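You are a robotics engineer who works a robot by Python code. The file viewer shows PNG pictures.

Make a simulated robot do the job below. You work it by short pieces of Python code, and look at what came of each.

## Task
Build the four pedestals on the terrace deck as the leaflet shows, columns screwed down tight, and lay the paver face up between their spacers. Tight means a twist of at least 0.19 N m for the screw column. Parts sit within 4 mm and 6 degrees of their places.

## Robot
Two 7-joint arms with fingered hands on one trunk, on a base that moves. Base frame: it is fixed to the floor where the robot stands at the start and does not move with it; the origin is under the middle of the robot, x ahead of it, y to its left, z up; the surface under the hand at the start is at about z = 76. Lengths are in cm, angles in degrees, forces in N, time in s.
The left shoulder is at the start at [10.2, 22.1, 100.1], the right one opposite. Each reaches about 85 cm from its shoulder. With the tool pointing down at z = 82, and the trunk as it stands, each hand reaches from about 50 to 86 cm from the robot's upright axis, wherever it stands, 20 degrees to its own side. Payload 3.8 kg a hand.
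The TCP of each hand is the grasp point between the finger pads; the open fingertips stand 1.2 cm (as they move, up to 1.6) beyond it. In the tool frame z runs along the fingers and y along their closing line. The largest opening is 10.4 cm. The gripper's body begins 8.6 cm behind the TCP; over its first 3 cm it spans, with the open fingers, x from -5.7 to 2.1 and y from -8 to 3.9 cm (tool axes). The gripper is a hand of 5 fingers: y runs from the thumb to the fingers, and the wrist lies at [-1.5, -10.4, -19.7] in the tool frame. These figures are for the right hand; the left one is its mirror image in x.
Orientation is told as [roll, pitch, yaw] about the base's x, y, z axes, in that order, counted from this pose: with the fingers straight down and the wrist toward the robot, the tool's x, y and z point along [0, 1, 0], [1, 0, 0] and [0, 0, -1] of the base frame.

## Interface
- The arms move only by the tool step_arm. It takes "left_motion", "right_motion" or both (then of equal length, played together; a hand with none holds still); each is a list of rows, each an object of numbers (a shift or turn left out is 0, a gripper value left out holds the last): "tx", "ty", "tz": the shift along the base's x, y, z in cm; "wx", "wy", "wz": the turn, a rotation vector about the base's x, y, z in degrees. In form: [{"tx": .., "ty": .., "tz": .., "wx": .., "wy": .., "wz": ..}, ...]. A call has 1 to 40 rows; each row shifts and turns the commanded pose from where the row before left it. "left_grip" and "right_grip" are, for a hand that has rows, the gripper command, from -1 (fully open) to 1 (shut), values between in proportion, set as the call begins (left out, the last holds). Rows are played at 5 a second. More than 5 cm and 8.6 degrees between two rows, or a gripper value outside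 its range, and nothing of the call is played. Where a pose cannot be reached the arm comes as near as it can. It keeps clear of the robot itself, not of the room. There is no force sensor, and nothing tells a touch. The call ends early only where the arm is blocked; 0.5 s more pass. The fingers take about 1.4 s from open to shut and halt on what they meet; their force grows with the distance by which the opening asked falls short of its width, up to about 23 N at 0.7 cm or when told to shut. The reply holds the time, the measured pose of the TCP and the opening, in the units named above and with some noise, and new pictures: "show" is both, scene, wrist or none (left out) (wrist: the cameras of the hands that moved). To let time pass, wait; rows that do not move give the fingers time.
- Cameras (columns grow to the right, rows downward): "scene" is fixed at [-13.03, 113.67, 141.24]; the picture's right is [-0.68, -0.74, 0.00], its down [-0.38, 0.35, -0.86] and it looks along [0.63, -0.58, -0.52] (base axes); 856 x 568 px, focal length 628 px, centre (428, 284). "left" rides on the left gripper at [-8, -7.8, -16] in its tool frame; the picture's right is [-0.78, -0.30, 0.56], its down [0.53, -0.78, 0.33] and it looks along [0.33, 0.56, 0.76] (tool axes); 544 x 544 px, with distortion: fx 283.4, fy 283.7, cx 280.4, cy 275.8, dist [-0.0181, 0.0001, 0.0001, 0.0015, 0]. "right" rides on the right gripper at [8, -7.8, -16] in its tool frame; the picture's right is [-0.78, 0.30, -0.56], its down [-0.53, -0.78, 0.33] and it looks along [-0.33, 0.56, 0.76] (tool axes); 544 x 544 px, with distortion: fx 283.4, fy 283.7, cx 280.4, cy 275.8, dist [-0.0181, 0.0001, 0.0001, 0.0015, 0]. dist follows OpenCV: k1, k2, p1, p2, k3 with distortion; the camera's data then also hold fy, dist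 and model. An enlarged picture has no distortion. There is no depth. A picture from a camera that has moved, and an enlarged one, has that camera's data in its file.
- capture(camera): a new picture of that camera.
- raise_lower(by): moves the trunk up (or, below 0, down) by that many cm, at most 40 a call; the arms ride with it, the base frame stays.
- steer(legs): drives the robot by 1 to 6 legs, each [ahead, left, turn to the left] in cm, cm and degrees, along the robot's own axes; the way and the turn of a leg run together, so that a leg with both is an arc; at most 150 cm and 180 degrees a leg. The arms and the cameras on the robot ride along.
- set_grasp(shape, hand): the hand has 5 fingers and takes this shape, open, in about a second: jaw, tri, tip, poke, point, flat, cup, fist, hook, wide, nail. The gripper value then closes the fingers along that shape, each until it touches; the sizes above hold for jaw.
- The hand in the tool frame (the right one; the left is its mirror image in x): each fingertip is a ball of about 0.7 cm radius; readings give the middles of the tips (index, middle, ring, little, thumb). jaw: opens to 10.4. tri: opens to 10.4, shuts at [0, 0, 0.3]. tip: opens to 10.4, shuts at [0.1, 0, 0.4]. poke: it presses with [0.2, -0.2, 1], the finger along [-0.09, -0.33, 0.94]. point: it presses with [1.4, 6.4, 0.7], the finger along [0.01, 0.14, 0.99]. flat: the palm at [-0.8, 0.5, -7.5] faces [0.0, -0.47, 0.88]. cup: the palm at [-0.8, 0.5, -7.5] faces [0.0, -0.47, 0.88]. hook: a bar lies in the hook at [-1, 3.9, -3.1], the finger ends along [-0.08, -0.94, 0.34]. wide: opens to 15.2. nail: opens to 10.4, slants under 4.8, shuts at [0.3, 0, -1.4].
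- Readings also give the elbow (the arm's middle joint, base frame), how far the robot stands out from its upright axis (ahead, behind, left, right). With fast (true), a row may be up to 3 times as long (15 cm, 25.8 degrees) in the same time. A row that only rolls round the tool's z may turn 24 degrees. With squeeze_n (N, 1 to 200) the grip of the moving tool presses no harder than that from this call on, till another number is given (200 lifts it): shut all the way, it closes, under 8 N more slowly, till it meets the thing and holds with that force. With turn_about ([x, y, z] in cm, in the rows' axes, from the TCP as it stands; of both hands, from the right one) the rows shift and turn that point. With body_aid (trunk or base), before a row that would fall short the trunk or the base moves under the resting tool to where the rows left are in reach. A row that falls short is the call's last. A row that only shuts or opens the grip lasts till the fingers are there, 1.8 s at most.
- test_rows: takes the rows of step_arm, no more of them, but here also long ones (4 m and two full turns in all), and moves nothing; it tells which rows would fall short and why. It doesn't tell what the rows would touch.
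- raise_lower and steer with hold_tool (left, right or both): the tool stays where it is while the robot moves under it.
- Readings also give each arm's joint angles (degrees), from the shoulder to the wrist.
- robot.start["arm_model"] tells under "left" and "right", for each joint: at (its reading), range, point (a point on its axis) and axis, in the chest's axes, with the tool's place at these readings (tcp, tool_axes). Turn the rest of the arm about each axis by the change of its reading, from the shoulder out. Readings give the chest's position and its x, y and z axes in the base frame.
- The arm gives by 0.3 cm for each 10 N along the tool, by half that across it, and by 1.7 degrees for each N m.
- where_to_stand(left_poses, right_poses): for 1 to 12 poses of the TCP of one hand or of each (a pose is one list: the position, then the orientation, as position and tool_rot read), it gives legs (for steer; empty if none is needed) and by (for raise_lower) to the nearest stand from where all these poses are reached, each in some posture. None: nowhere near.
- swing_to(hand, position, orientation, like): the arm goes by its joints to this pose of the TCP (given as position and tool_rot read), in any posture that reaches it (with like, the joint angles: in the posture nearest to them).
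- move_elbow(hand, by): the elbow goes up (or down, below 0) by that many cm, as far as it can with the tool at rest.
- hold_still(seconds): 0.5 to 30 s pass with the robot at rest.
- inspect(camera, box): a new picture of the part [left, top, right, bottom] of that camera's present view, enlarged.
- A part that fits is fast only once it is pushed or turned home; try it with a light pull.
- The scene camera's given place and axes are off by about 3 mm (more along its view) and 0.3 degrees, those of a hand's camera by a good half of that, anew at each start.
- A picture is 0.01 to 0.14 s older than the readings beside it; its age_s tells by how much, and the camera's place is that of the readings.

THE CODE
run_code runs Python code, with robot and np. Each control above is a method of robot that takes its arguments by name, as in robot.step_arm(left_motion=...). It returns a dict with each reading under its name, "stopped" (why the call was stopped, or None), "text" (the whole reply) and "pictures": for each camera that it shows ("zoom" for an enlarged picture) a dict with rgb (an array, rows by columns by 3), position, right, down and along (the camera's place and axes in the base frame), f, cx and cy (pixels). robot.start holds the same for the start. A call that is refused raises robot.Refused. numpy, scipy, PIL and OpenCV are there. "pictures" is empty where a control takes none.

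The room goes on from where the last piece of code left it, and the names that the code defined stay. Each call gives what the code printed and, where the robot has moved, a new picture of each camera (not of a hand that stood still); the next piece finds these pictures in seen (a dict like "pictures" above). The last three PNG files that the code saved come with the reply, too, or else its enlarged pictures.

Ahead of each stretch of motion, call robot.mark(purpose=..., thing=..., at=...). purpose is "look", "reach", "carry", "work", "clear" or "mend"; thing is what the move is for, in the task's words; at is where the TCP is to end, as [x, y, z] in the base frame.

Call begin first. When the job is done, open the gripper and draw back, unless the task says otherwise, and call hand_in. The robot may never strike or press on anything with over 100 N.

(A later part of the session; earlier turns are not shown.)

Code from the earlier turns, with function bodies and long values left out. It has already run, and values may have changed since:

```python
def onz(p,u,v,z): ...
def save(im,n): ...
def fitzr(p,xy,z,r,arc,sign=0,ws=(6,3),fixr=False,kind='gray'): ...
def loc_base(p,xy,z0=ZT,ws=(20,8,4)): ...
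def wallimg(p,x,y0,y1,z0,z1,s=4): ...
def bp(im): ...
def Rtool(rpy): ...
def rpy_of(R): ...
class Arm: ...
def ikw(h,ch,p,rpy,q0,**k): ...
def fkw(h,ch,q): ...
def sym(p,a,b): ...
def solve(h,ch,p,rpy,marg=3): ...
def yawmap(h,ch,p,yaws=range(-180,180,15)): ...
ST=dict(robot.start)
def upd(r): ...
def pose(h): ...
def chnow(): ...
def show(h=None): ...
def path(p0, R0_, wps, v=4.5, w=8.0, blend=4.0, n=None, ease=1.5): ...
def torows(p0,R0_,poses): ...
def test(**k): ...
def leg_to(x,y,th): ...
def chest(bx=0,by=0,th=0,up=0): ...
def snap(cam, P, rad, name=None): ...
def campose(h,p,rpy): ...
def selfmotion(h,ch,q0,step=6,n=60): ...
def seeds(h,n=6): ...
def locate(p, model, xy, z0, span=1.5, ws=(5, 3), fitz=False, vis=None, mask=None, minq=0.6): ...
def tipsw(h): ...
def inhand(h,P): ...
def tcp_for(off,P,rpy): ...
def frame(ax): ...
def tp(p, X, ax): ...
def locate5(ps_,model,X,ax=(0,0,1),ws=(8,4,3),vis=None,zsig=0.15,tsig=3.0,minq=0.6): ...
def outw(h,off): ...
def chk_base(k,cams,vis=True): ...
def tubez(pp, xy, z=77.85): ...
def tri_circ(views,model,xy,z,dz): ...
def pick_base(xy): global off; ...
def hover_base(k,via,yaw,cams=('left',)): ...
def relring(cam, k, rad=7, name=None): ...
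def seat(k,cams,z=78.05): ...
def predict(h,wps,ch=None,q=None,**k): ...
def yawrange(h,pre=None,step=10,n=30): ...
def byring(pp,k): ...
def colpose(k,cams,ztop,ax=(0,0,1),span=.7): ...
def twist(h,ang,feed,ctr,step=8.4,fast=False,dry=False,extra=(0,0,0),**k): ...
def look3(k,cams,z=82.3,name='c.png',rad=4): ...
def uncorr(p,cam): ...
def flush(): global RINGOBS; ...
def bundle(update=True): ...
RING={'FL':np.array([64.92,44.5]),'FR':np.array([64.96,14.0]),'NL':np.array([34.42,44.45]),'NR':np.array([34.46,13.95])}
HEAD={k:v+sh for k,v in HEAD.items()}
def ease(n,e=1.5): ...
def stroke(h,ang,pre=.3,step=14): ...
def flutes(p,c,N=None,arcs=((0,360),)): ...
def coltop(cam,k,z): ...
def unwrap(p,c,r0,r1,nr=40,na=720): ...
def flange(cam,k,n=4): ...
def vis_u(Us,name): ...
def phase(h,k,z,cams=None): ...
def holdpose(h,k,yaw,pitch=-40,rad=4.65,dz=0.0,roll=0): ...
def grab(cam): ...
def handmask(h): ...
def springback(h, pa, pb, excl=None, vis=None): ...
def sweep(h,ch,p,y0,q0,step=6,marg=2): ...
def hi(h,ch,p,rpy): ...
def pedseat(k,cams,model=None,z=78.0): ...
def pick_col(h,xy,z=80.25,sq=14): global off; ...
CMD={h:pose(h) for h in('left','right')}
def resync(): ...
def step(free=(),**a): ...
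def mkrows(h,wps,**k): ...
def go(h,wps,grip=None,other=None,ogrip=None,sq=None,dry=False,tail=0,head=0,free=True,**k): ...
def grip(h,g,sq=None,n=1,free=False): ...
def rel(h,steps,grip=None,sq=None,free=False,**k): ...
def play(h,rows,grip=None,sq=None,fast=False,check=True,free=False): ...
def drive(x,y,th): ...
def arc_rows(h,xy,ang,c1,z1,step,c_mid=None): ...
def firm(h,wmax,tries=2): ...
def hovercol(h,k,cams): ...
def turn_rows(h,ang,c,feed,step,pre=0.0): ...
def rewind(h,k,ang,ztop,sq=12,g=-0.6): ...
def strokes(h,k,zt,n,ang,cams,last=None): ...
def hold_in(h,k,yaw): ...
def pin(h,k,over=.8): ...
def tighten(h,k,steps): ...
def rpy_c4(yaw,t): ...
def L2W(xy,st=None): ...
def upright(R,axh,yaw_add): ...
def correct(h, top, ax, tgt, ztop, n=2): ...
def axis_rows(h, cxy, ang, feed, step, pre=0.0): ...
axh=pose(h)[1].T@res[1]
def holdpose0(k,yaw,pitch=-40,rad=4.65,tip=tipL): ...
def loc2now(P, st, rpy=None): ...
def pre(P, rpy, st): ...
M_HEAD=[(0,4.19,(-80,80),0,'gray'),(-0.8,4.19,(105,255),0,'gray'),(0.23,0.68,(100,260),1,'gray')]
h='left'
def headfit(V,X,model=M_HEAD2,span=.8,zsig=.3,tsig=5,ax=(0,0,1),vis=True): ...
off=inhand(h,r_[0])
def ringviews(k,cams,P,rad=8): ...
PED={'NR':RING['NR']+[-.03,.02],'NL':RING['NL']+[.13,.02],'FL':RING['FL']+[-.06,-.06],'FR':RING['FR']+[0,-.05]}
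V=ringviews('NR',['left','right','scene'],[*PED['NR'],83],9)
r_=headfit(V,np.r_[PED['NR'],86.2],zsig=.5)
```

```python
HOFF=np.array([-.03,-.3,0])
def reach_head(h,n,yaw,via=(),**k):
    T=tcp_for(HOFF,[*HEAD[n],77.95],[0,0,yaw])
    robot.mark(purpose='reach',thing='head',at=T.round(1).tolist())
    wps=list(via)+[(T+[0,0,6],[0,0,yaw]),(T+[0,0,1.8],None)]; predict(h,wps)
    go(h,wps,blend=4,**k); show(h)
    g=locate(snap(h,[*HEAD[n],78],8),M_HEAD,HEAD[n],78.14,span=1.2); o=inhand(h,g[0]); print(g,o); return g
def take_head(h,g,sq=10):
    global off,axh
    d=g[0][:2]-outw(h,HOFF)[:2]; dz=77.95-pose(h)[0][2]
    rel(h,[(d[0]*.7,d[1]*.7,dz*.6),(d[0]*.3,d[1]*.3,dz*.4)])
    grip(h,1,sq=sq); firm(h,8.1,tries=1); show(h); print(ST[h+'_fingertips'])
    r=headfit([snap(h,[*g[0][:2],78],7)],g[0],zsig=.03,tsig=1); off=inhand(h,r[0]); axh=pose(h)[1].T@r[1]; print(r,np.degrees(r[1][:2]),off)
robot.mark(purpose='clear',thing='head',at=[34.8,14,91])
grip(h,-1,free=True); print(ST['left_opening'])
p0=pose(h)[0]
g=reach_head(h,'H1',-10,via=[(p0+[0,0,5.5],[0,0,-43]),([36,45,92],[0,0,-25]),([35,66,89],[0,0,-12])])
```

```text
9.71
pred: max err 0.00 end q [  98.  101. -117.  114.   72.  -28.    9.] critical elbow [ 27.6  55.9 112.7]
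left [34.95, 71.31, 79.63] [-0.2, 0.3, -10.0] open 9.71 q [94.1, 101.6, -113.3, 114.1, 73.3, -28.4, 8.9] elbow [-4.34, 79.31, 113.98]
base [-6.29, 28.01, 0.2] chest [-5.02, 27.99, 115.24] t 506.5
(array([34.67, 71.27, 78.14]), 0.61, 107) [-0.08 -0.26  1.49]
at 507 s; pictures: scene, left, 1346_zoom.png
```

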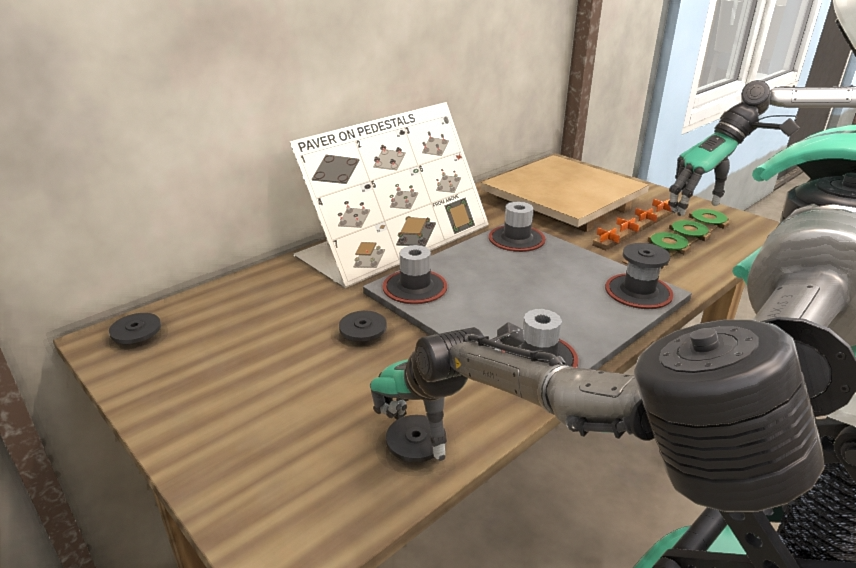

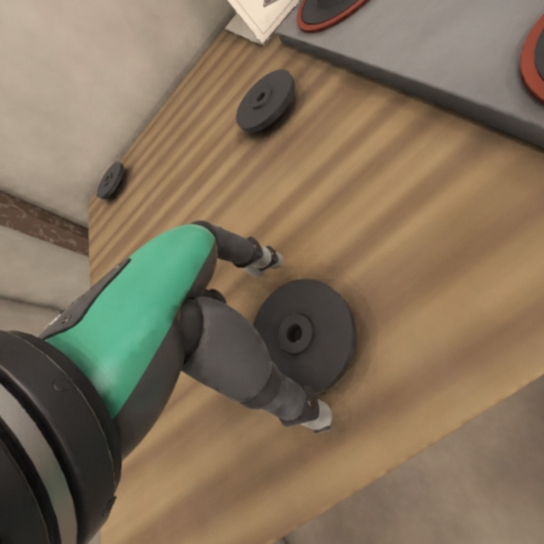

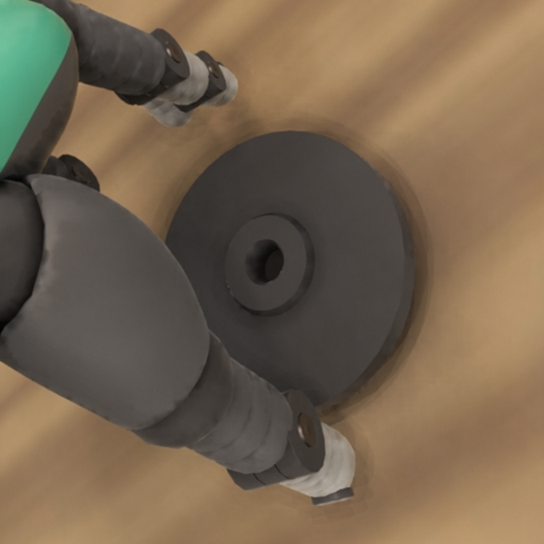

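```python
def hover_head(h,k,cams,X=None):
    X=outw(h,off) if X is None else X
    V=ringviews(k,cams,X-[0,0,4],9); r=headfit(V,X,zsig=.3)
    print(r[0],'tilt',np.degrees(r[1][:2]).round(1),r[2:],'inhand',inhand(h,r[0]),'err',r[0][:2]-PED[k]); return r
take_head(h,g)
if 7.6<ST['left_opening']<8.3:
    T=tcp_for(off,[*PED['NL'],87.9],[0,0,-15])
    robot.mark(purpose='carry',thing='head, to the near left column',at=T.round(1).tolist())
    p0=pose(h)[0]
    go(h,[(p0+[0,0,4],None),(p0+[0,-6,11.5],None),(T+[0,4,2.8],[0,0,-15]),(T+[0,0,1.5],None),(T,None)],blend=4); show(h)
    r_=hover_head(h,'NL',['left','right']); snap('scene',[*PED['NL'],85],7,'c.png')
```

```text
waited, opening 8.18
left [34.94, 71.25, 77.96] [-0.2, 0.3, -10.0] open 8.18 q [92.8, 99.6, -114.9, 112.4, 71.3, -25.5, 10.9] elbow [-3.46, 79.44, 113.76]
base [-6.28, 28.01, 0.2] chest [-5.02, 27.99, 115.24] t 511.8
[[-0.8, 5.0, 0.54], [0.89, 4.94, 0.39], [2.55, -0.76, -6.24], [3.56, -0.79, -6.79], [0.03, -4.29, 0.24]]
(array([35.53, 71.09, 78.14]), array([ 0.02, -0.  ,  1.  ]), 0.46, 146) [ 0.98 -0.08] [-0.06  0.6  -0.19]
left [33.94, 44.66, 87.66] [-0.2, -0.3, -14.7] open 8.18 q [99.7, 74.1, -108.9, 141.1, 42.6, -59.4, 66.0] elbow [9.42, 77.62, 114.41]
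base [-6.29, 28.02, 0.2] chest [-4.93, 28.14, 115.33] t 514.2
left ring [0.12 0.05] (0.02, 68)
right ring [0.05 0.04] (0.48, 95)
[34.42 44.44 87.72] tilt [0.2 0.3] (0.46, 377) inhand [-0.09  0.53 -0.06] err [-0.13 -0.03]
at 514 s; pictures: scene, left, a.png, b.png, c.png
```

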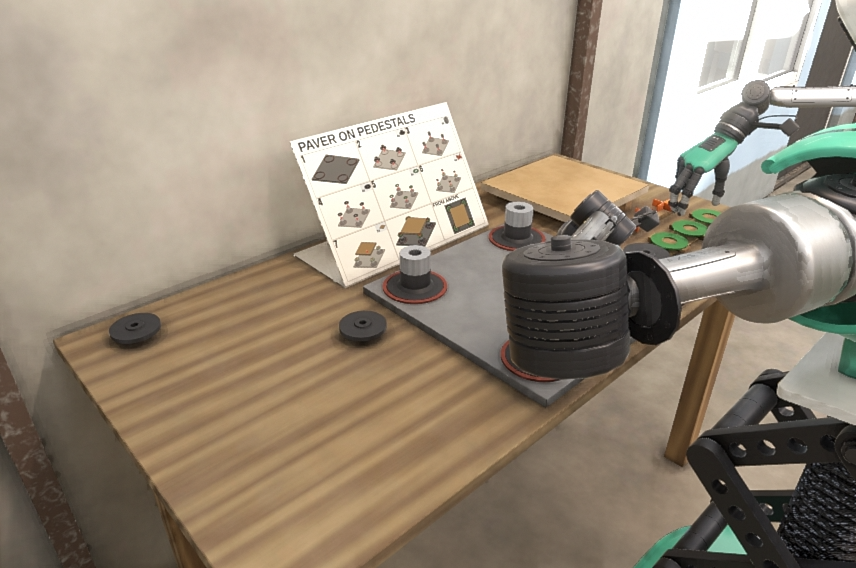

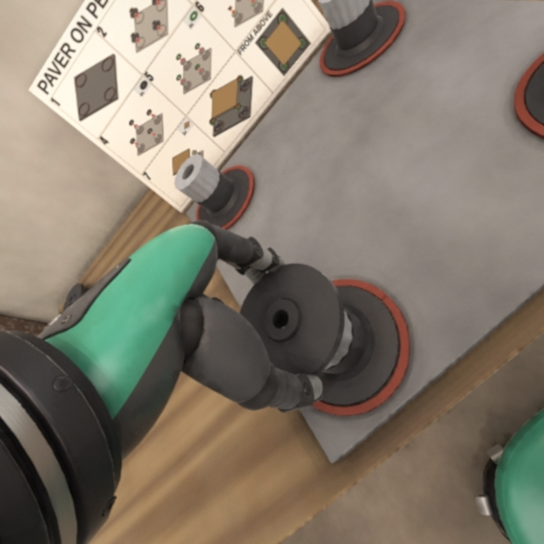

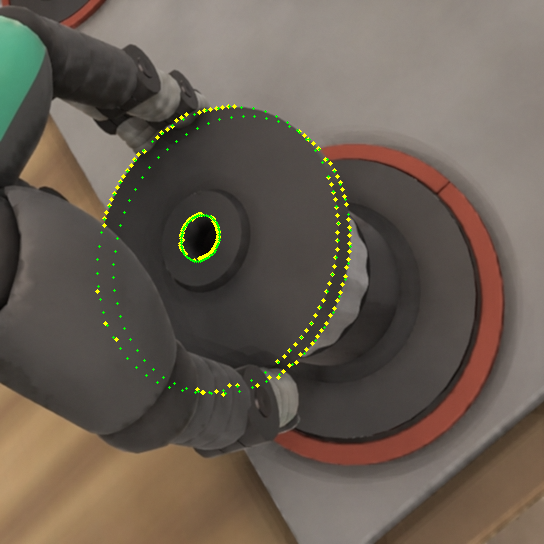

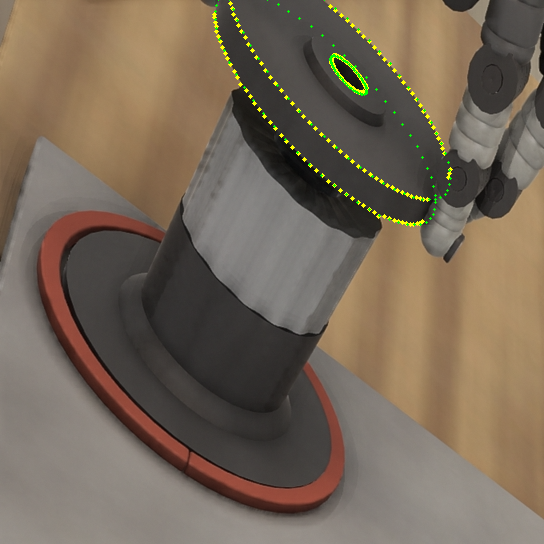

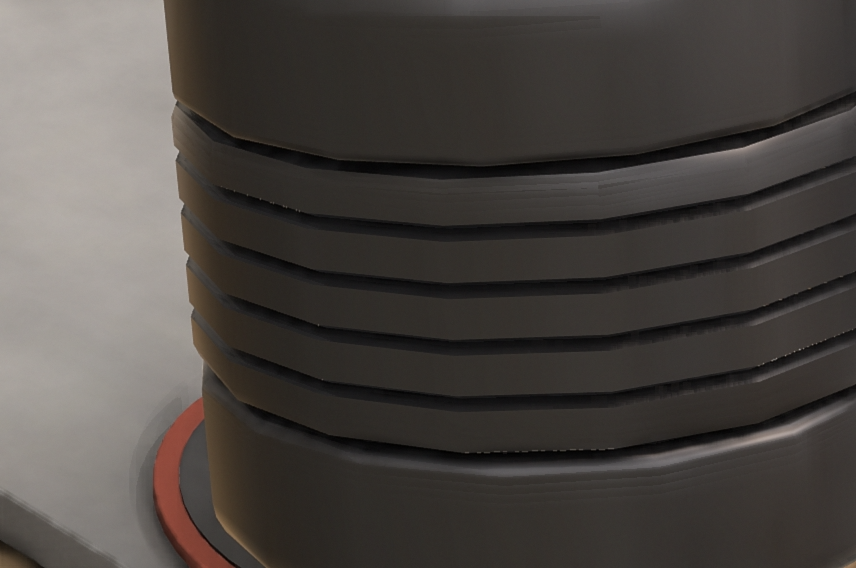

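```python
def seat_head(h,k,r,cams):
    global off
    off=inhand(h,r[0]); d=PED[k]-r[0][:2]; dz=r[0][2]-86.75
    rel(h,[(d[0],d[1],-dz*.3),(0,0,-dz*.35),(0,0,-dz*.35)])
    r=hover_head(h,k,cams,np.r_[PED[k],86.75])
    if r[0][2]<86.95 and np.degrees(np.hypot(*r[1][:2]))<3:
        robot.mark(purpose='work',thing='head, pushing it home',at=(pose(h)[0]-[0,0,.7]).round(1).tolist())
        dz=r[0][2]-86.18+.5
        rel(h,[(0,0,-dz*.4),(0,0,-dz*.33),(0,0,-dz*.27)]); show(h)
        r=hover_head(h,k,cams,np.r_[PED[k],86.2])
    else: print('NOT IN')
    return r
r_=seat_head(h,'NL',r_,['left','right'])
```

```text
left ring [ 0.06 -0.01] (0.13, 68)
right ring [0.05 0.03] (0.5, 96)
[34.62 44.49 86.8 ] tilt [0.1 0.5] (0.46, 353) inhand [-0.18  0.4  -0.1 ] err [0.07 0.02]
left [34.19, 44.67, 85.96] [-0.1, -0.5, -14.9] open 8.11 q [97.0, 73.1, -109.7, 139.5, 38.8, -57.7, 67.5] elbow [9.88, 77.39, 113.78]
base [-6.29, 28.02, 0.2] chest [-5.12, 27.93, 115.47] t 516.0
left ring [ 0.08 -0.06] (0.19, 67)
right ring [-0.05 -0.23] (0.27, 78)
[34.64 44.48 86.16] tilt [-0.2  0.2] (0.5, 348) inhand [-0.07  0.48 -0.2 ] err [0.09 0.01]
at 516 s; pictures: scene, left, a.png, b.png
```

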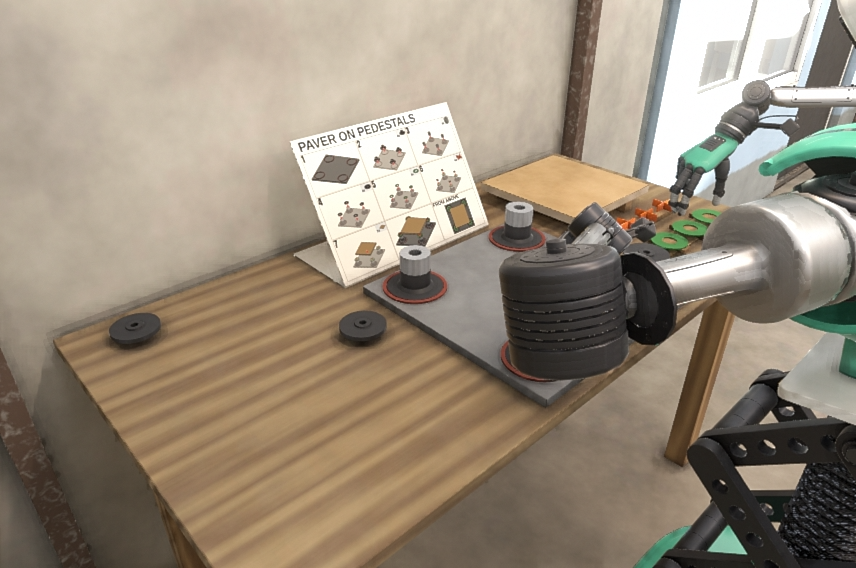

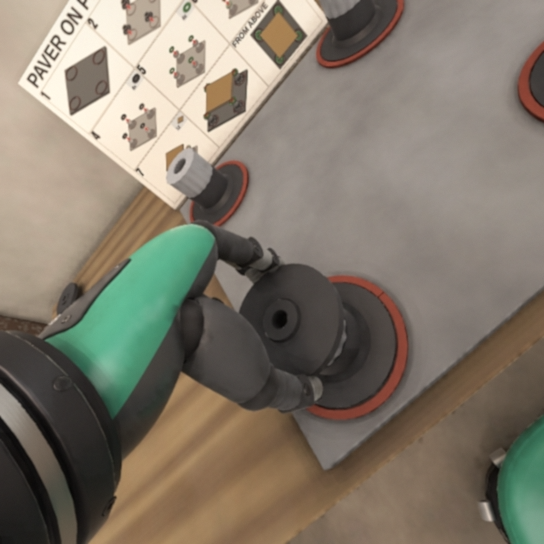

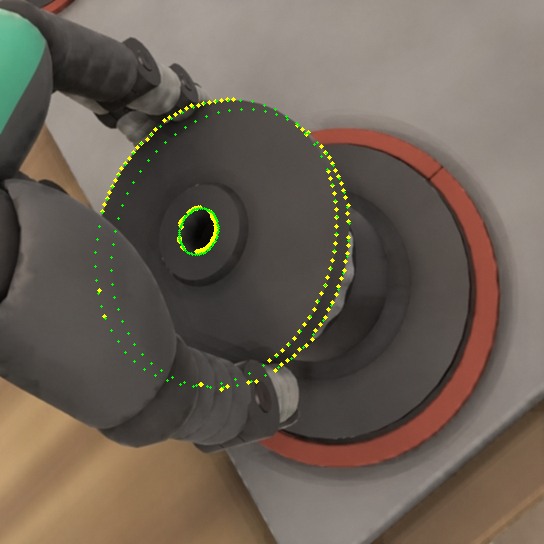

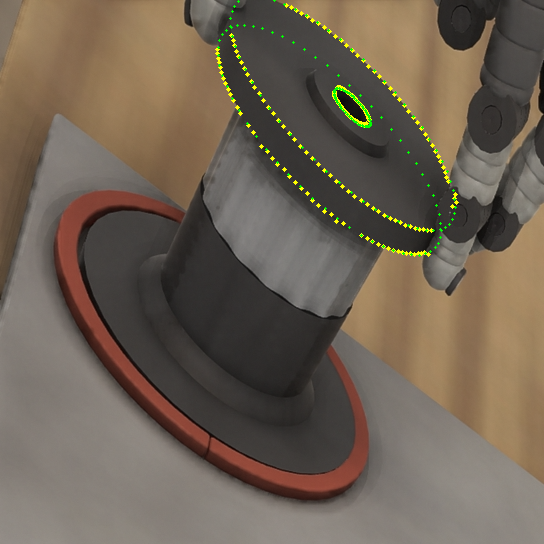

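```python
rel(h,[(-.15,0,.25),(-.2,0,0)])
r_=hover_head(h,'NL',['left','right'],np.r_[PED['NL'],86.2])
robot.mark(purpose='clear',thing='head',at=[34,44.7,91])
grip(h,-1,free=True); print(ST['left_opening'],ST['left_fingertips'])
r_=hover_head(h,'NL',['left','right'],np.r_[PED['NL'],86.2])
p0=pose(h)[0]
for yaw in (-20,0,20):
    o=predict(h,[(p0+[0,0,5],None),([*HEAD['H3'],88],[0,0,yaw]),([*HEAD['H3'],78],None)]); 
    o=predict(h,[([*HEAD['H3'],90],None),([*PED['FL'],90],[0,0,yaw]),([*PED['FL'],86],None)],q=o[-1][0])
```

```text
left ring [-0.05 -0.06] (0.23, 67)
right ring [ 0.04 -0.28] (0.21, 72)
[34.52 44.44 86.15] tilt [-0.2  0.4] (0.51, 358) inhand [-0.04  0.5  -0.27] err [-0.03 -0.03]
9.64 [[-0.95, 5.81, 0.34], [0.76, 5.89, 0.38], [2.57, -0.63, -5.58], [3.5, -0.76, -6.26], [0.0, -5.86, 0.3]]
left ring [0.06 0.11] (0.22, 62)
right ring [ 0.03 -0.28] (0.16, 70)
[34.48 44.48 86.14] tilt [-0.3  0.3] (0.5, 331) inhand [ 0.    0.64 -0.37] err [-0.07  0.01]
pred: max err 0.01 end q [  85.   43. -100.   54.  103.  -33.  -15.] critical elbow [ 21.5  68.  109.2]
pred: max err 0.02 end q [  96.   28. -105.   57.   91.  -39.   11.] critical elbow [ 21.3  68.4 109.9]
pred: max err 0.00 end q [  88.   44. -106.   63.   74.  -33.   33.] critical elbow [ 21.4  68.4 110.4]
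pred: max err 0.02 end q [  96.   27. -105.   61.   69.  -47.   47.] critical elbow [ 21.2  68.8 111. ]
pred: max err 0.00 end q [  89.   41. -106.   65.   57.  -45.   65.] critical elbow [ 22.3  67.3 110.3]
pred: max err 0.02 end q [  95.   22. -103.   59.   60.  -59.   70.] critical elbow [ 22.1  67.7 110.9]
at 522 s; pictures: scene, left, a.png, b.png
```

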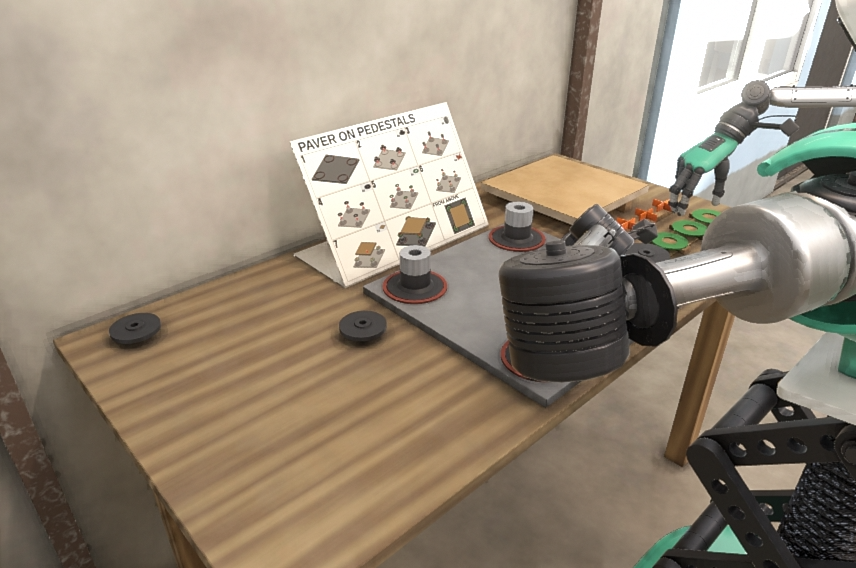

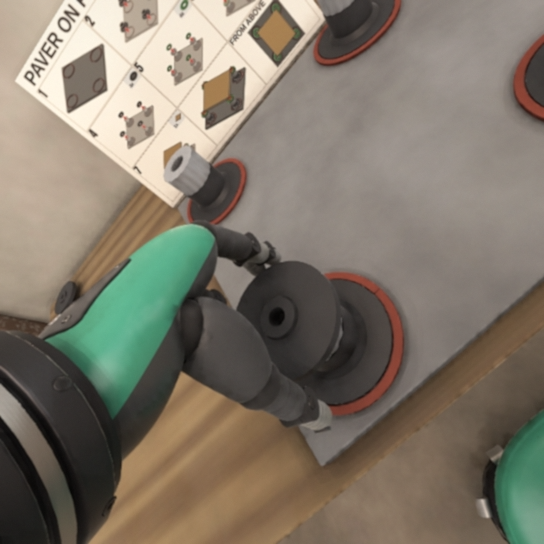

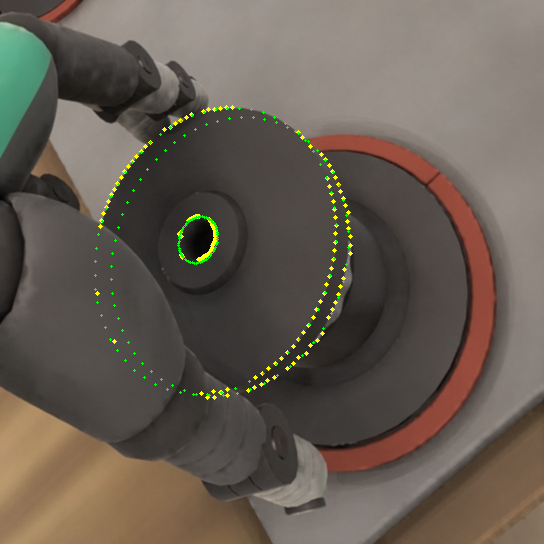

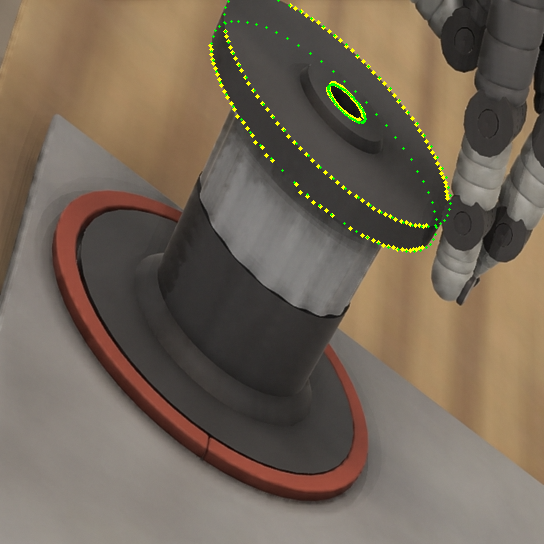

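```python
HOFF=np.array([-.03,0,0]); p0=pose(h)[0]
g=reach_head(h,'H3',0,via=[(p0+[.4,-.1,1.5],None),(p0+[1,0,5.5],None),([55,57,90],[0,0,-3])])
assert g[2]>80
take_head(h,g)
if 7.6<ST['left_opening']<8.3:
    T=tcp_for(off,[*PED['FL'],87.9],[0,0,0])
    robot.mark(purpose='carry',thing='head, to the far left column',at=T.round(1).tolist())
    p0=pose(h)[0]
    go(h,[(p0+[0,0,4],None),(p0+[.5,-1.5,11.5],None),(T+[-.7,3,2.6],[0,0,0]),(T+[0,0,1.5],None),(T,None)],blend=3); show(h)
    r_=hover_head(h,'FL',['left','right']); snap('scene',[*PED['FL'],85],7,'c.png')
```

```text
pred: max err 0.01 end q [  90.   45. -106.   65.   74.  -35.   33.] critical elbow [ 21.2  68.9 111.1]
left [61.59, 60.07, 79.7] [-0.1, -0.1, -0.4] open 9.64 q [89.3, 45.4, -103.9, 64.6, 73.4, -35.4, 31.7] elbow [21.17, 68.8, 110.89]
base [-6.29, 28.01, 0.2] chest [-4.88, 28.07, 115.49] t 524.9
(array([61.48, 59.92, 78.14]), 0.63, 102) [-0.14 -0.12  1.56]
left [61.45, 60.04, 78.05] [0.0, -0.2, -0.4] open 7.64 q [87.3, 44.5, -103.9, 63.1, 72.5, -33.6, 32.2] elbow [21.25, 68.74, 110.32]
base [-6.28, 28.01, 0.2] chest [-4.87, 28.07, 115.49] t 528.0
[[-0.85, 4.63, 0.4], [0.77, 4.72, 0.35], [2.51, -0.73, -6.08], [3.56, -0.77, -6.61], [-0.03, -4.43, 0.35]]
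(array([61.67, 59.96, 78.14]), array([0.02, 0.  , 1.  ]), 0.68, 112) [0.95 0.03] [-0.07  0.22 -0.09]
left [64.59, 44.39, 87.87] [-0.2, 0.1, 0.1] open 7.64 q [97.2, 28.4, -102.7, 63.2, 69.1, -49.4, 46.4] elbow [25.89, 61.95, 114.03]
base [-6.29, 28.02, 0.2] chest [-4.9, 28.08, 115.65] t 530.0
left ring [-0.04  0.15] (0.24, 70)
right ring [-0.12 -0.18] (0.24, 79)
[64.92 44.37 87.88] tilt [0.8 1.1] (0.51, 340) inhand [-0.02  0.33 -0.01] err [ 0.06 -0.07]
at 530 s; pictures: scene, left, a.png, b.png, c.png
```

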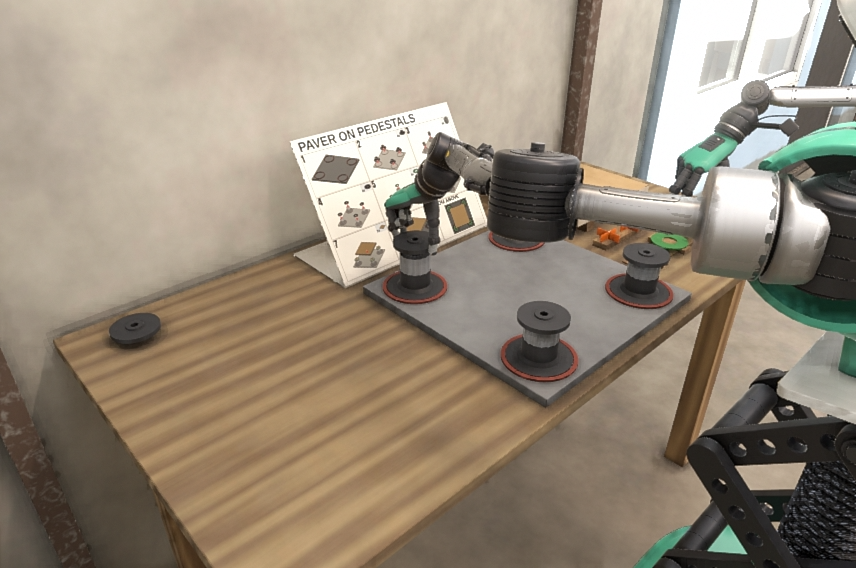

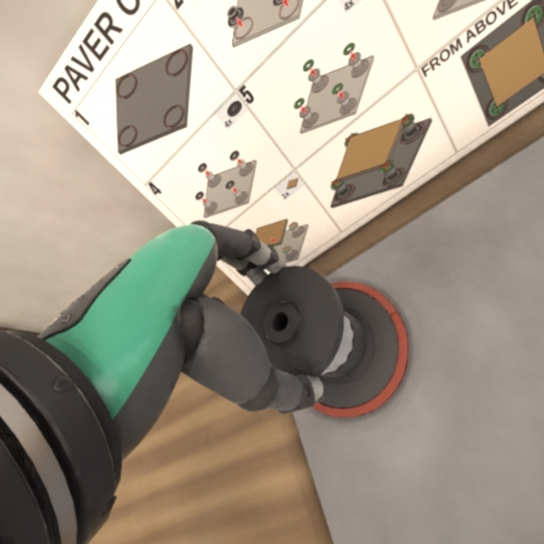

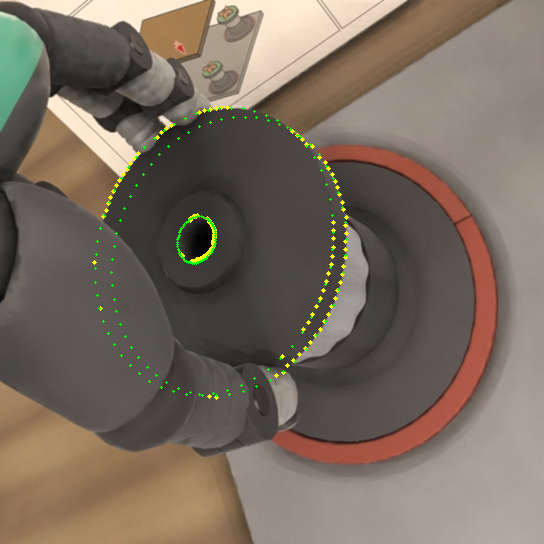

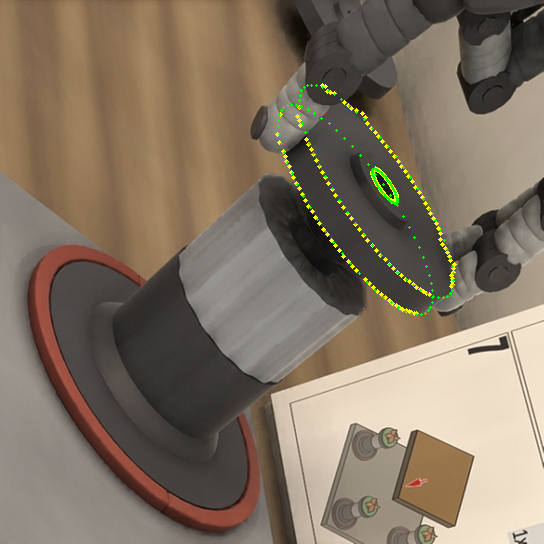

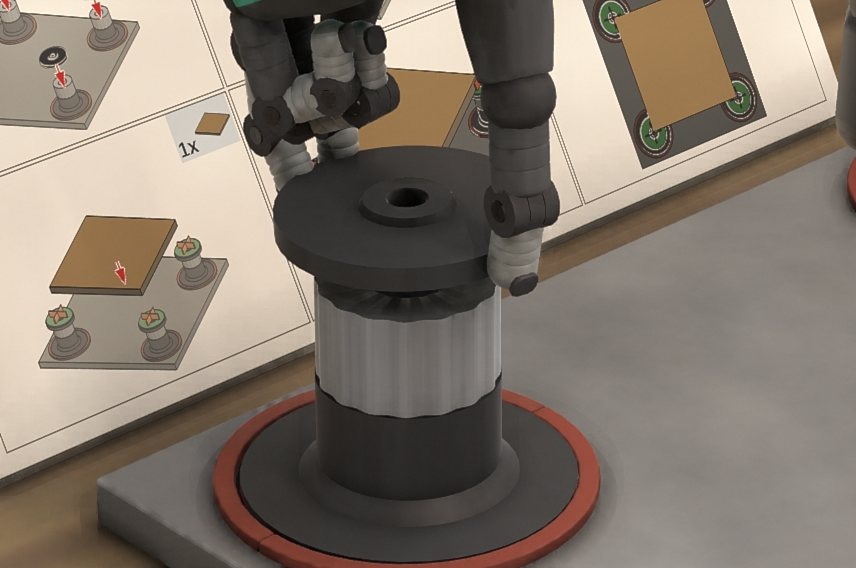

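```python
r_=hover_head(h,'FL',['left','scene'])
r_=seat_head(h,'FL',r_,['left','scene'])
```

```text
left ring [-0.05  0.15] (0.24, 69)
scene ring [-0. -0.] (0.25, 98)
[64.91 44.34 87.94] tilt [0.9 1.1] (0.53, 306) inhand [-0.05  0.32 -0.07] err [ 0.05 -0.1 ]
left ring [-0.02  0.11] (0.22, 68)
scene ring [-0. -0.] (0.25, 98)
[64.97 44.45 86.73] tilt [0.9 1.1] (0.51, 300) inhand [ 0.01  0.29 -0.2 ] err [0.11 0.01]
left [64.64, 44.64, 85.98] [-0.2, -0.2, 0.1] open 7.2 q [95.1, 27.9, -102.8, 62.0, 67.6, -47.5, 47.1] elbow [26.07, 61.33, 113.32]
base [-6.28, 28.01, 0.2] chest [-5.06, 28.05, 115.61] t 532.1
left ring [0.03 0.07] (0.23, 67)
scene ring [-0.01 -0.  ] (0.27, 98)
[64.93 44.48 86.24] tilt [0.3 0.3] (0.49, 307) inhand [-0.16  0.29 -0.26] err [0.07 0.04]
at 532 s; pictures: scene, left, a.png, b.png
```

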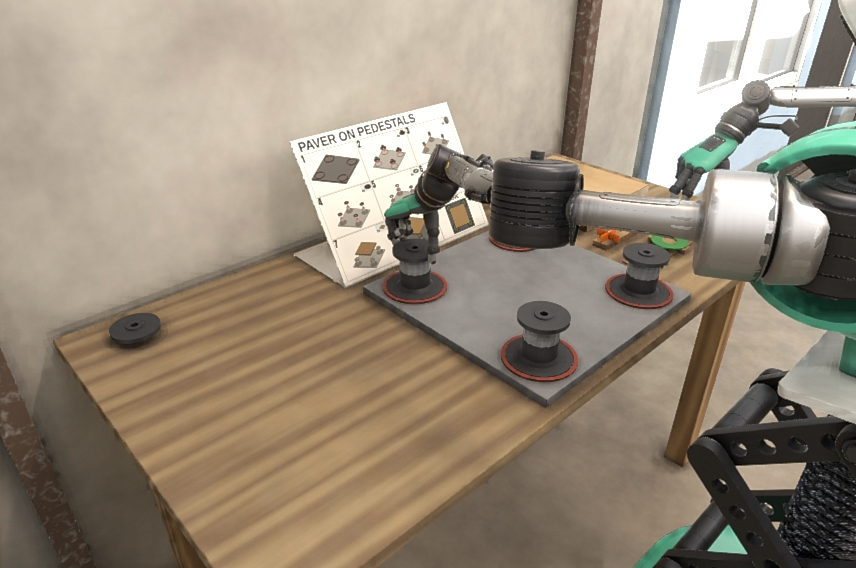

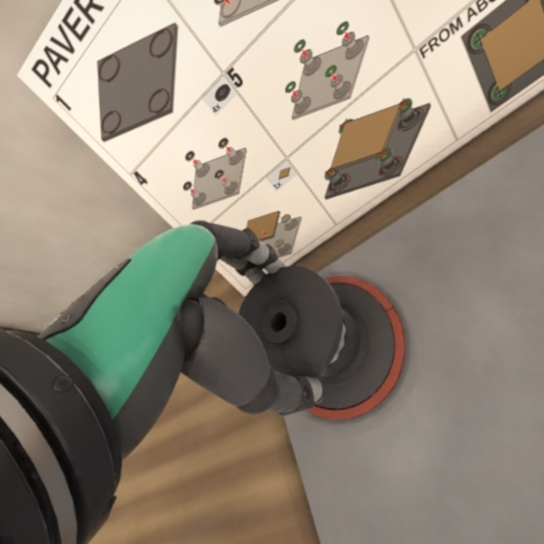

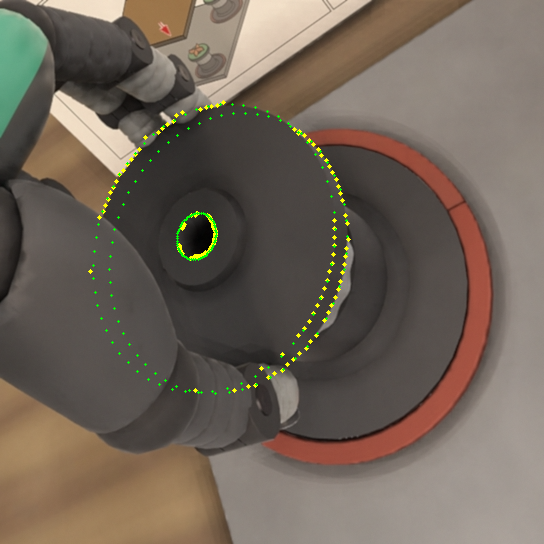

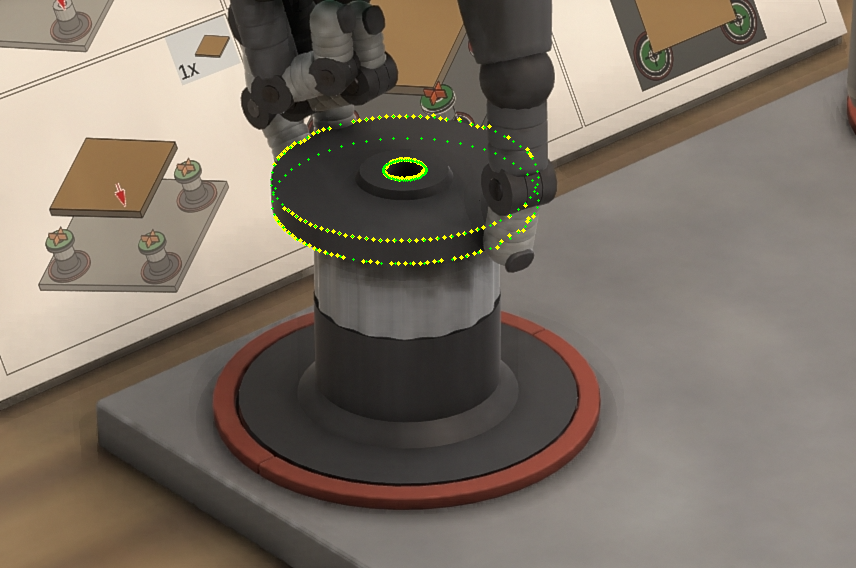

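```python
HEAD['H4']=np.array([87.96,89.77]); q0=np.array(ST['left_joint angles'])
for stt in [(4.2,58,-18),(4.2,62,-18),(4.8,62,-14),(6,66,-8),(7.5,66,0),(3.8,58,-25)]:
    c=chest(*stt,13); out=[]
    for yaw in (0,15,30):
        q,e=ikw('left',c,np.r_[HEAD['H4'],77.9],[0,0,yaw],q0,it=60); out.append((round(e,2),q.round(0)[[1,3,5]].tolist()))
    print(stt,out)
c=chest(4,28,0,13)
for yaw in (-45,-30,-15): 
    q,e=ikw('left',c,np.r_[RING['FR'],86],[0,0,yaw],q0,it=60); print(yaw,e,q.round(0),fkw('left',c,q)[2][3].round(0))
```

```text
(4.2, 58, -18) [(np.float64(5.16), [42.0, 23.0, -32.0]), (np.float64(4.87), [38.0, 21.0, -33.0]), (np.float64(4.84), [36.0, 22.0, -37.0])]
(4.2, 62, -18) [(np.float64(4.51), [36.0, 19.0, -34.0]), (np.float64(4.0), [34.0, 20.0, -35.0]), (np.float64(4.23), [31.0, 20.0, -40.0])]
(4.8, 62, -14) [(np.float64(5.49), [31.0, 18.0, -34.0]), (np.float64(5.04), [30.0, 20.0, -35.0]), (np.float64(5.15), [26.0, 18.0, -41.0])]
(6, 66, -8) [(np.float64(6.25), [13.0, 3.0, -36.0]), (np.float64(5.79), [11.0, 3.0, -37.0]), (np.float64(5.97), [9.0, 3.0, -43.0])]
(7.5, 66, 0) [(np.float64(8.43), [5.0, 3.0, -36.0]), (np.float64(7.85), [3.0, 3.0, -37.0]), (np.float64(7.77), [1.0, 3.0, -43.0])]
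(3.8, 58, -25) [(np.float64(3.2), [47.0, 18.0, -34.0]), (np.float64(2.47), [45.0, 18.0, -33.0]), (np.float64(2.63), [42.0, 18.0, -38.0])]
-45 0.010826733710797891 [ 92.   0. -99.  56.  81. -43.  15.] [ 38.  47. 112.]
-30 0.00590964967674694 [  94.   -1. -102.   59.   68.  -47.   41.] [ 38.  47. 112.]
-15 0.01111390580345737 [  94.   -4. -103.   58.   61.  -55.   61.] [ 38.  45. 113.]
at 532 s; pictures: none, as the robot has not moved
```

```python
for stt in [(3,66,-35,13),(3,70,-35,13),(3,66,-35,10),(3,62,-35,10),(3,66,-42,13),(3.3,62,-28,9),(4,60,-20,6),(4,60,-20,3)]:
    c=chest(*stt); out=[]
    for yaw in (0,10,20):
        q,e=ikw('left',c,np.r_[HEAD['H4'],77.9],[0,0,yaw],q0,it=80); out.append((round(float(e),2),q.round(0)[[1,3,5]].tolist()))
    print(stt,out)
r=robot.where_to_stand(left_poses=[[*HEAD['H4'],77.9,0,0,10]]); print(r['text'][:600])
p=grab('scene'); print([onz(p,u,v,76.3).round(1) for u,v in [(55,340),(200,567),(360,567)]])
r=robot.inspect(camera='scene',box=[0,380,420,568]); save(r['pictures']['zoom']['rgb'],'a.png')
```

```text
(3, 66, -35, 13) [(0.0, [59.0, 32.0, -31.0]), (0.0, [59.0, 36.0, -33.0]), (0.02, [57.0, 36.0, -37.0])]
(3, 70, -35, 13) [(0.0, [58.0, 37.0, -31.0]), (0.0, [57.0, 39.0, -34.0]), (0.0, [55.0, 38.0, -40.0])]
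(3, 66, -35, 10) [(0.0, [68.0, 46.0, -33.0]), (0.0, [67.0, 48.0, -37.0]), (0.0, [65.0, 48.0, -42.0])]
(3, 62, -35, 10) [(0.0, [68.0, 40.0, -33.0]), (0.0, [68.0, 43.0, -34.0]), (0.01, [67.0, 44.0, -39.0])]
(3, 66, -42, 13) [(0.0, [72.0, 42.0, -27.0]), (0.01, [72.0, 45.0, -30.0]), (0.01, [71.0, 46.0, -35.0])]
(3.3, 62, -28, 9) [(0.0, [58.0, 36.0, -36.0]), (0.0, [58.0, 39.0, -38.0]), (0.01, [57.0, 40.0, -42.0])]
(4, 60, -20, 6) [(0.0, [51.0, 36.0, -41.0]), (0.0, [51.0, 40.0, -43.0]), (0.0, [50.0, 40.0, -47.0])]
(4, 60, -20, 3) [(0.0, [57.0, 46.0, -45.0]), (0.01, [57.0, 49.0, -47.0]), (0.01, [56.0, 50.0, -51.0])]
legs: [[15.0, 37.5, 0.0], [0.0, 0.0, -30.0]]
by: -10.0
[array([ 95.9, 101. ,  76.3]), array([ 37.3, 102.2,  76.3]), array([24.8, 88.7, 76.3])]
at 532 s; pictures: scene, a.png
```

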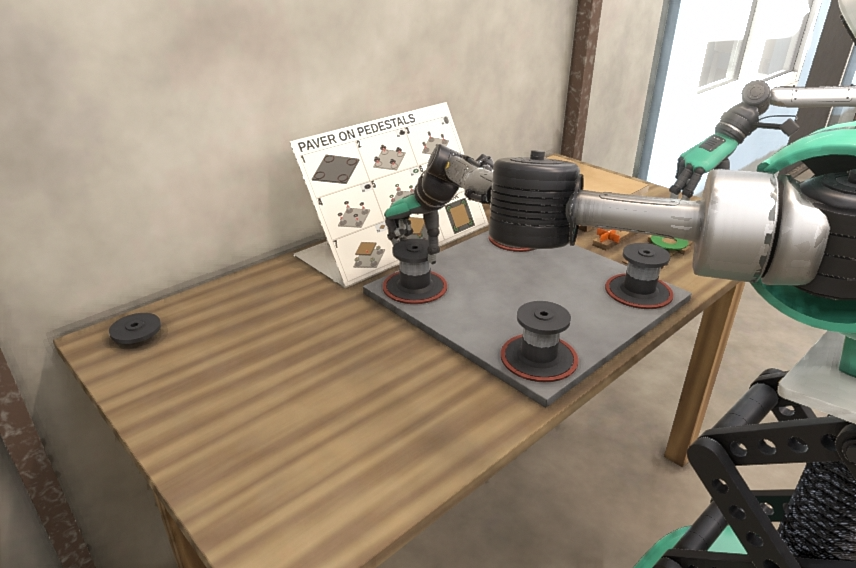

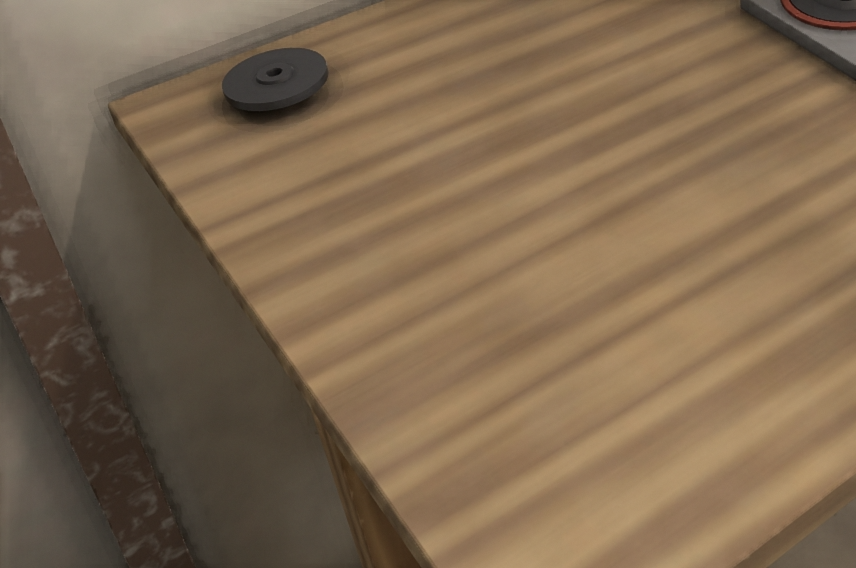

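```python
st=(3,64.5,-38); c=chest(*st,13)
PL,rL=pre([79,86,90],[0,0,10],st); print(PL,rL)
p0=pose(h)[0]
wps=[(p0+[.2,0,1.5],None),(p0+[0,0.5,6],None),([58,66,93],[0,0,20]),(PL,rL)]
o=predict(h,wps); o=predict(h,[([*HEAD['H4'],84],None),([*HEAD['H4'],77.9],None)],ch=c,q=o[-1][0])
assert max(x[1] for x in o)<.1
robot.mark(purpose='clear',thing='head',at=[64.7,45,92])
grip(h,-1,free=True); print(ST['left_opening'])
robot.mark(purpose='reach',thing='head',at=[88,89.8,78])
go(h,wps,blend=5); show(h)
r_=hover_head(h,'FL',['scene','right'],np.r_[PED['FL'],86.2])
drive(*st); show()
```

```text
[40.15 91.9  90.  ] [0, 0, 48.2]
pred: max err 0.02 end q [ 106.   94. -106.   89.   60.  -57.   54.] critical elbow [ 25.9  61.5 113.8]
pred: max err 0.02 end q [  84.   65. -112.   39.   95.  -30.   31.] critical elbow [ 47.2  90.3 110.6]
10.06
left [40.44, 92.08, 89.79] [0.1, 0.1, 48.3] open 10.08 q [105.6, 93.2, -105.9, 88.2, 60.3, -56.9, 54.2] elbow [0.03, 79.34, 114.25]
base [-6.28, 28.01, 0.2] chest [-4.99, 28.08, 115.53] t 537.3
scene ring [-0.02  0.01] (0.17, 45)
right ring [-0.11 -0.2 ] (0.27, 78)
[64.96 44.43 86.2 ] tilt [0.  0.2] (0.52, 420) inhand [-50.01 -19.26   3.54] err [ 0.1  -0.01]
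left [79.26, 87.6, 89.85] [-0.1, 0.0, 10.4] open 10.08 q [105.6, 93.1, -105.9, 88.2, 60.3, -56.9, 54.2] elbow [40.14, 102.21, 114.35]
right [15.65, 13.96, 89.83] [0.0, -0.3, 33.8] open 8.52 q [105.5, 90.6, -106.2, 109.3, 120.2, -61.7, -63.6] elbow [-22.07, 20.12, 114.33]
base [3.44, 65.41, -37.8] chest [4.22, 64.8, 115.5] t 540.3
at 540 s; pictures: scene, right, left, a.png, b.png
```

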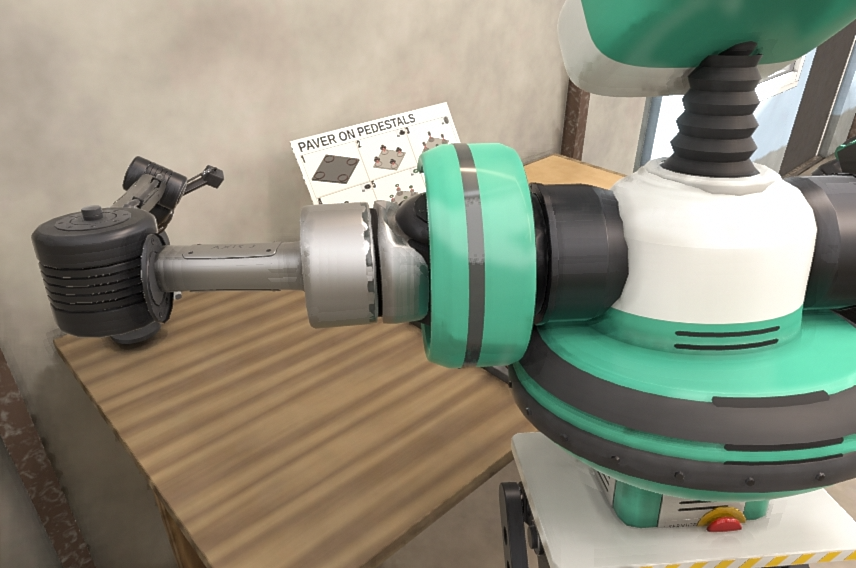

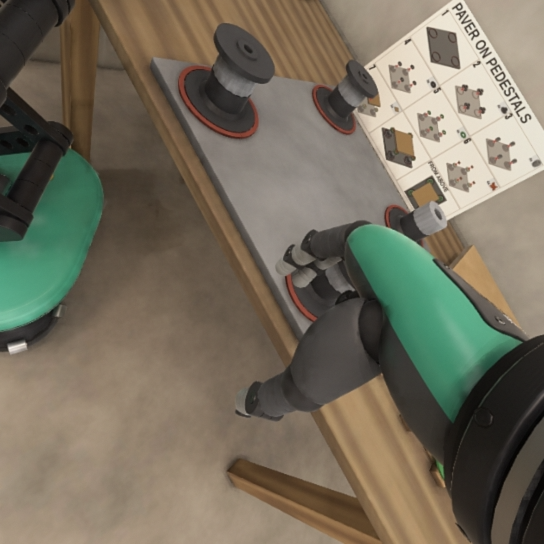

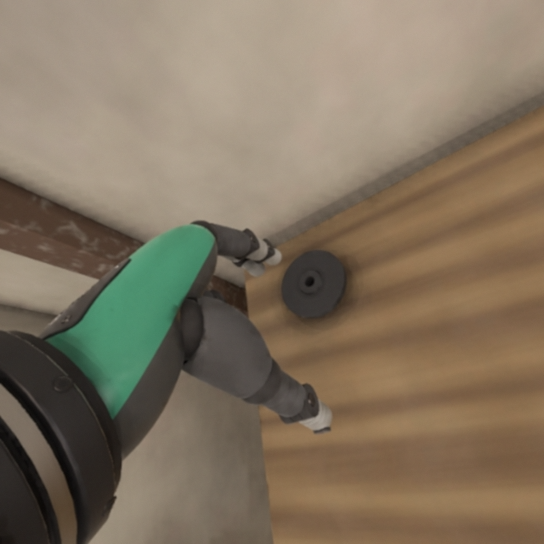

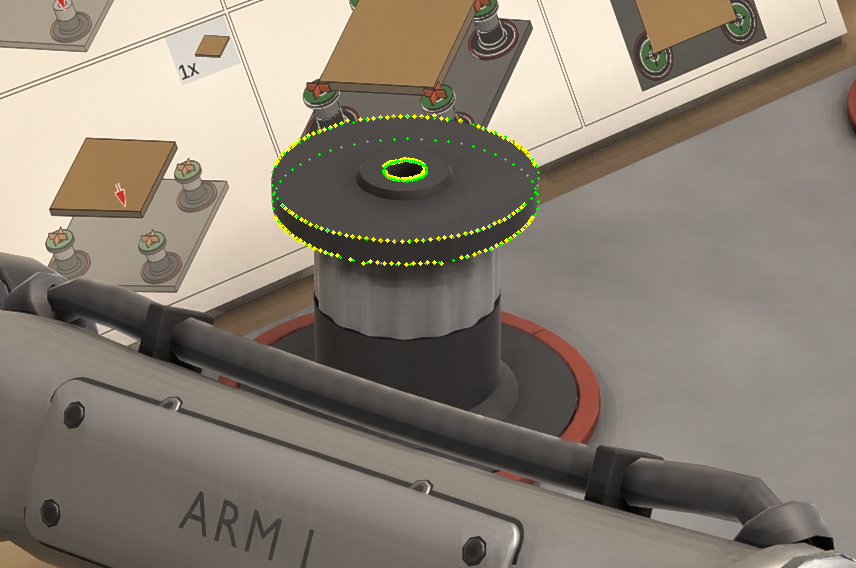

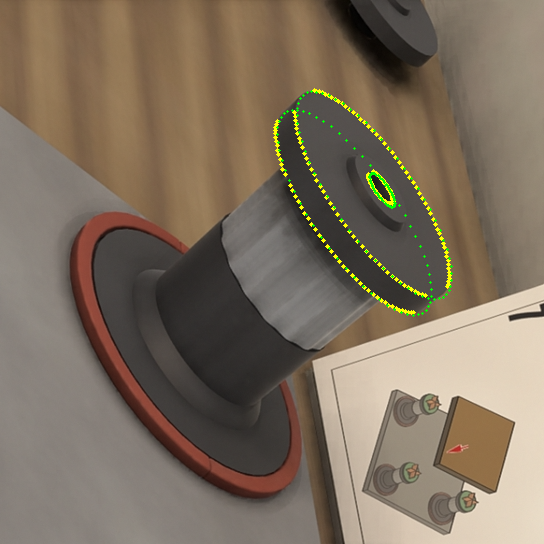

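```python
g=locate(snap(h,[*HEAD['H4'],78],7),M_HEAD,HEAD['H4'],78.14,span=1.2); print(g); HEAD['H4']=g[0][:2]
g=reach_head(h,'H4',10)
assert g[2]>80
take_head(h,g)
```

```text
(array([88.05, 89.83, 78.14]), 0.29, 124)
pred: max err 0.02 end q [  89.   68. -112.   45.   87.  -33.   37.] critical elbow [ 47.1  92.6 111.8]
left [88.12, 89.82, 79.87] [-0.1, 0.3, 10.0] open 10.08 q [86.9, 68.8, -108.3, 45.4, 85.4, -34.5, 36.4] elbow [47.04, 92.64, 111.31]
base [3.43, 65.39, -37.7] chest [4.25, 64.79, 115.41] t 541.9
(array([88.05, 89.88, 78.14]), 0.83, 109) [ 0.07 -0.05  1.73]
left [87.89, 89.94, 77.89] [0.0, 0.3, 9.9] open 7.52 q [83.5, 67.1, -107.8, 43.0, 87.2, -32.1, 35.9] elbow [46.96, 91.95, 110.43]
base [3.43, 65.39, -37.7] chest [4.26, 64.79, 115.41] t 543.8
[[-0.86, 4.26, 0.41], [0.91, 4.5, 0.38], [2.49, -0.67, -5.54], [3.56, -0.84, -6.15], [0.07, -4.87, 0.26]]
(array([87.6 , 89.89, 78.14]), array([0.03, 0.01, 1.  ]), 0.49, 114) [1.61 0.29] [-0.   -0.3  -0.25]
at 544 s; pictures: scene, left, a.png
```

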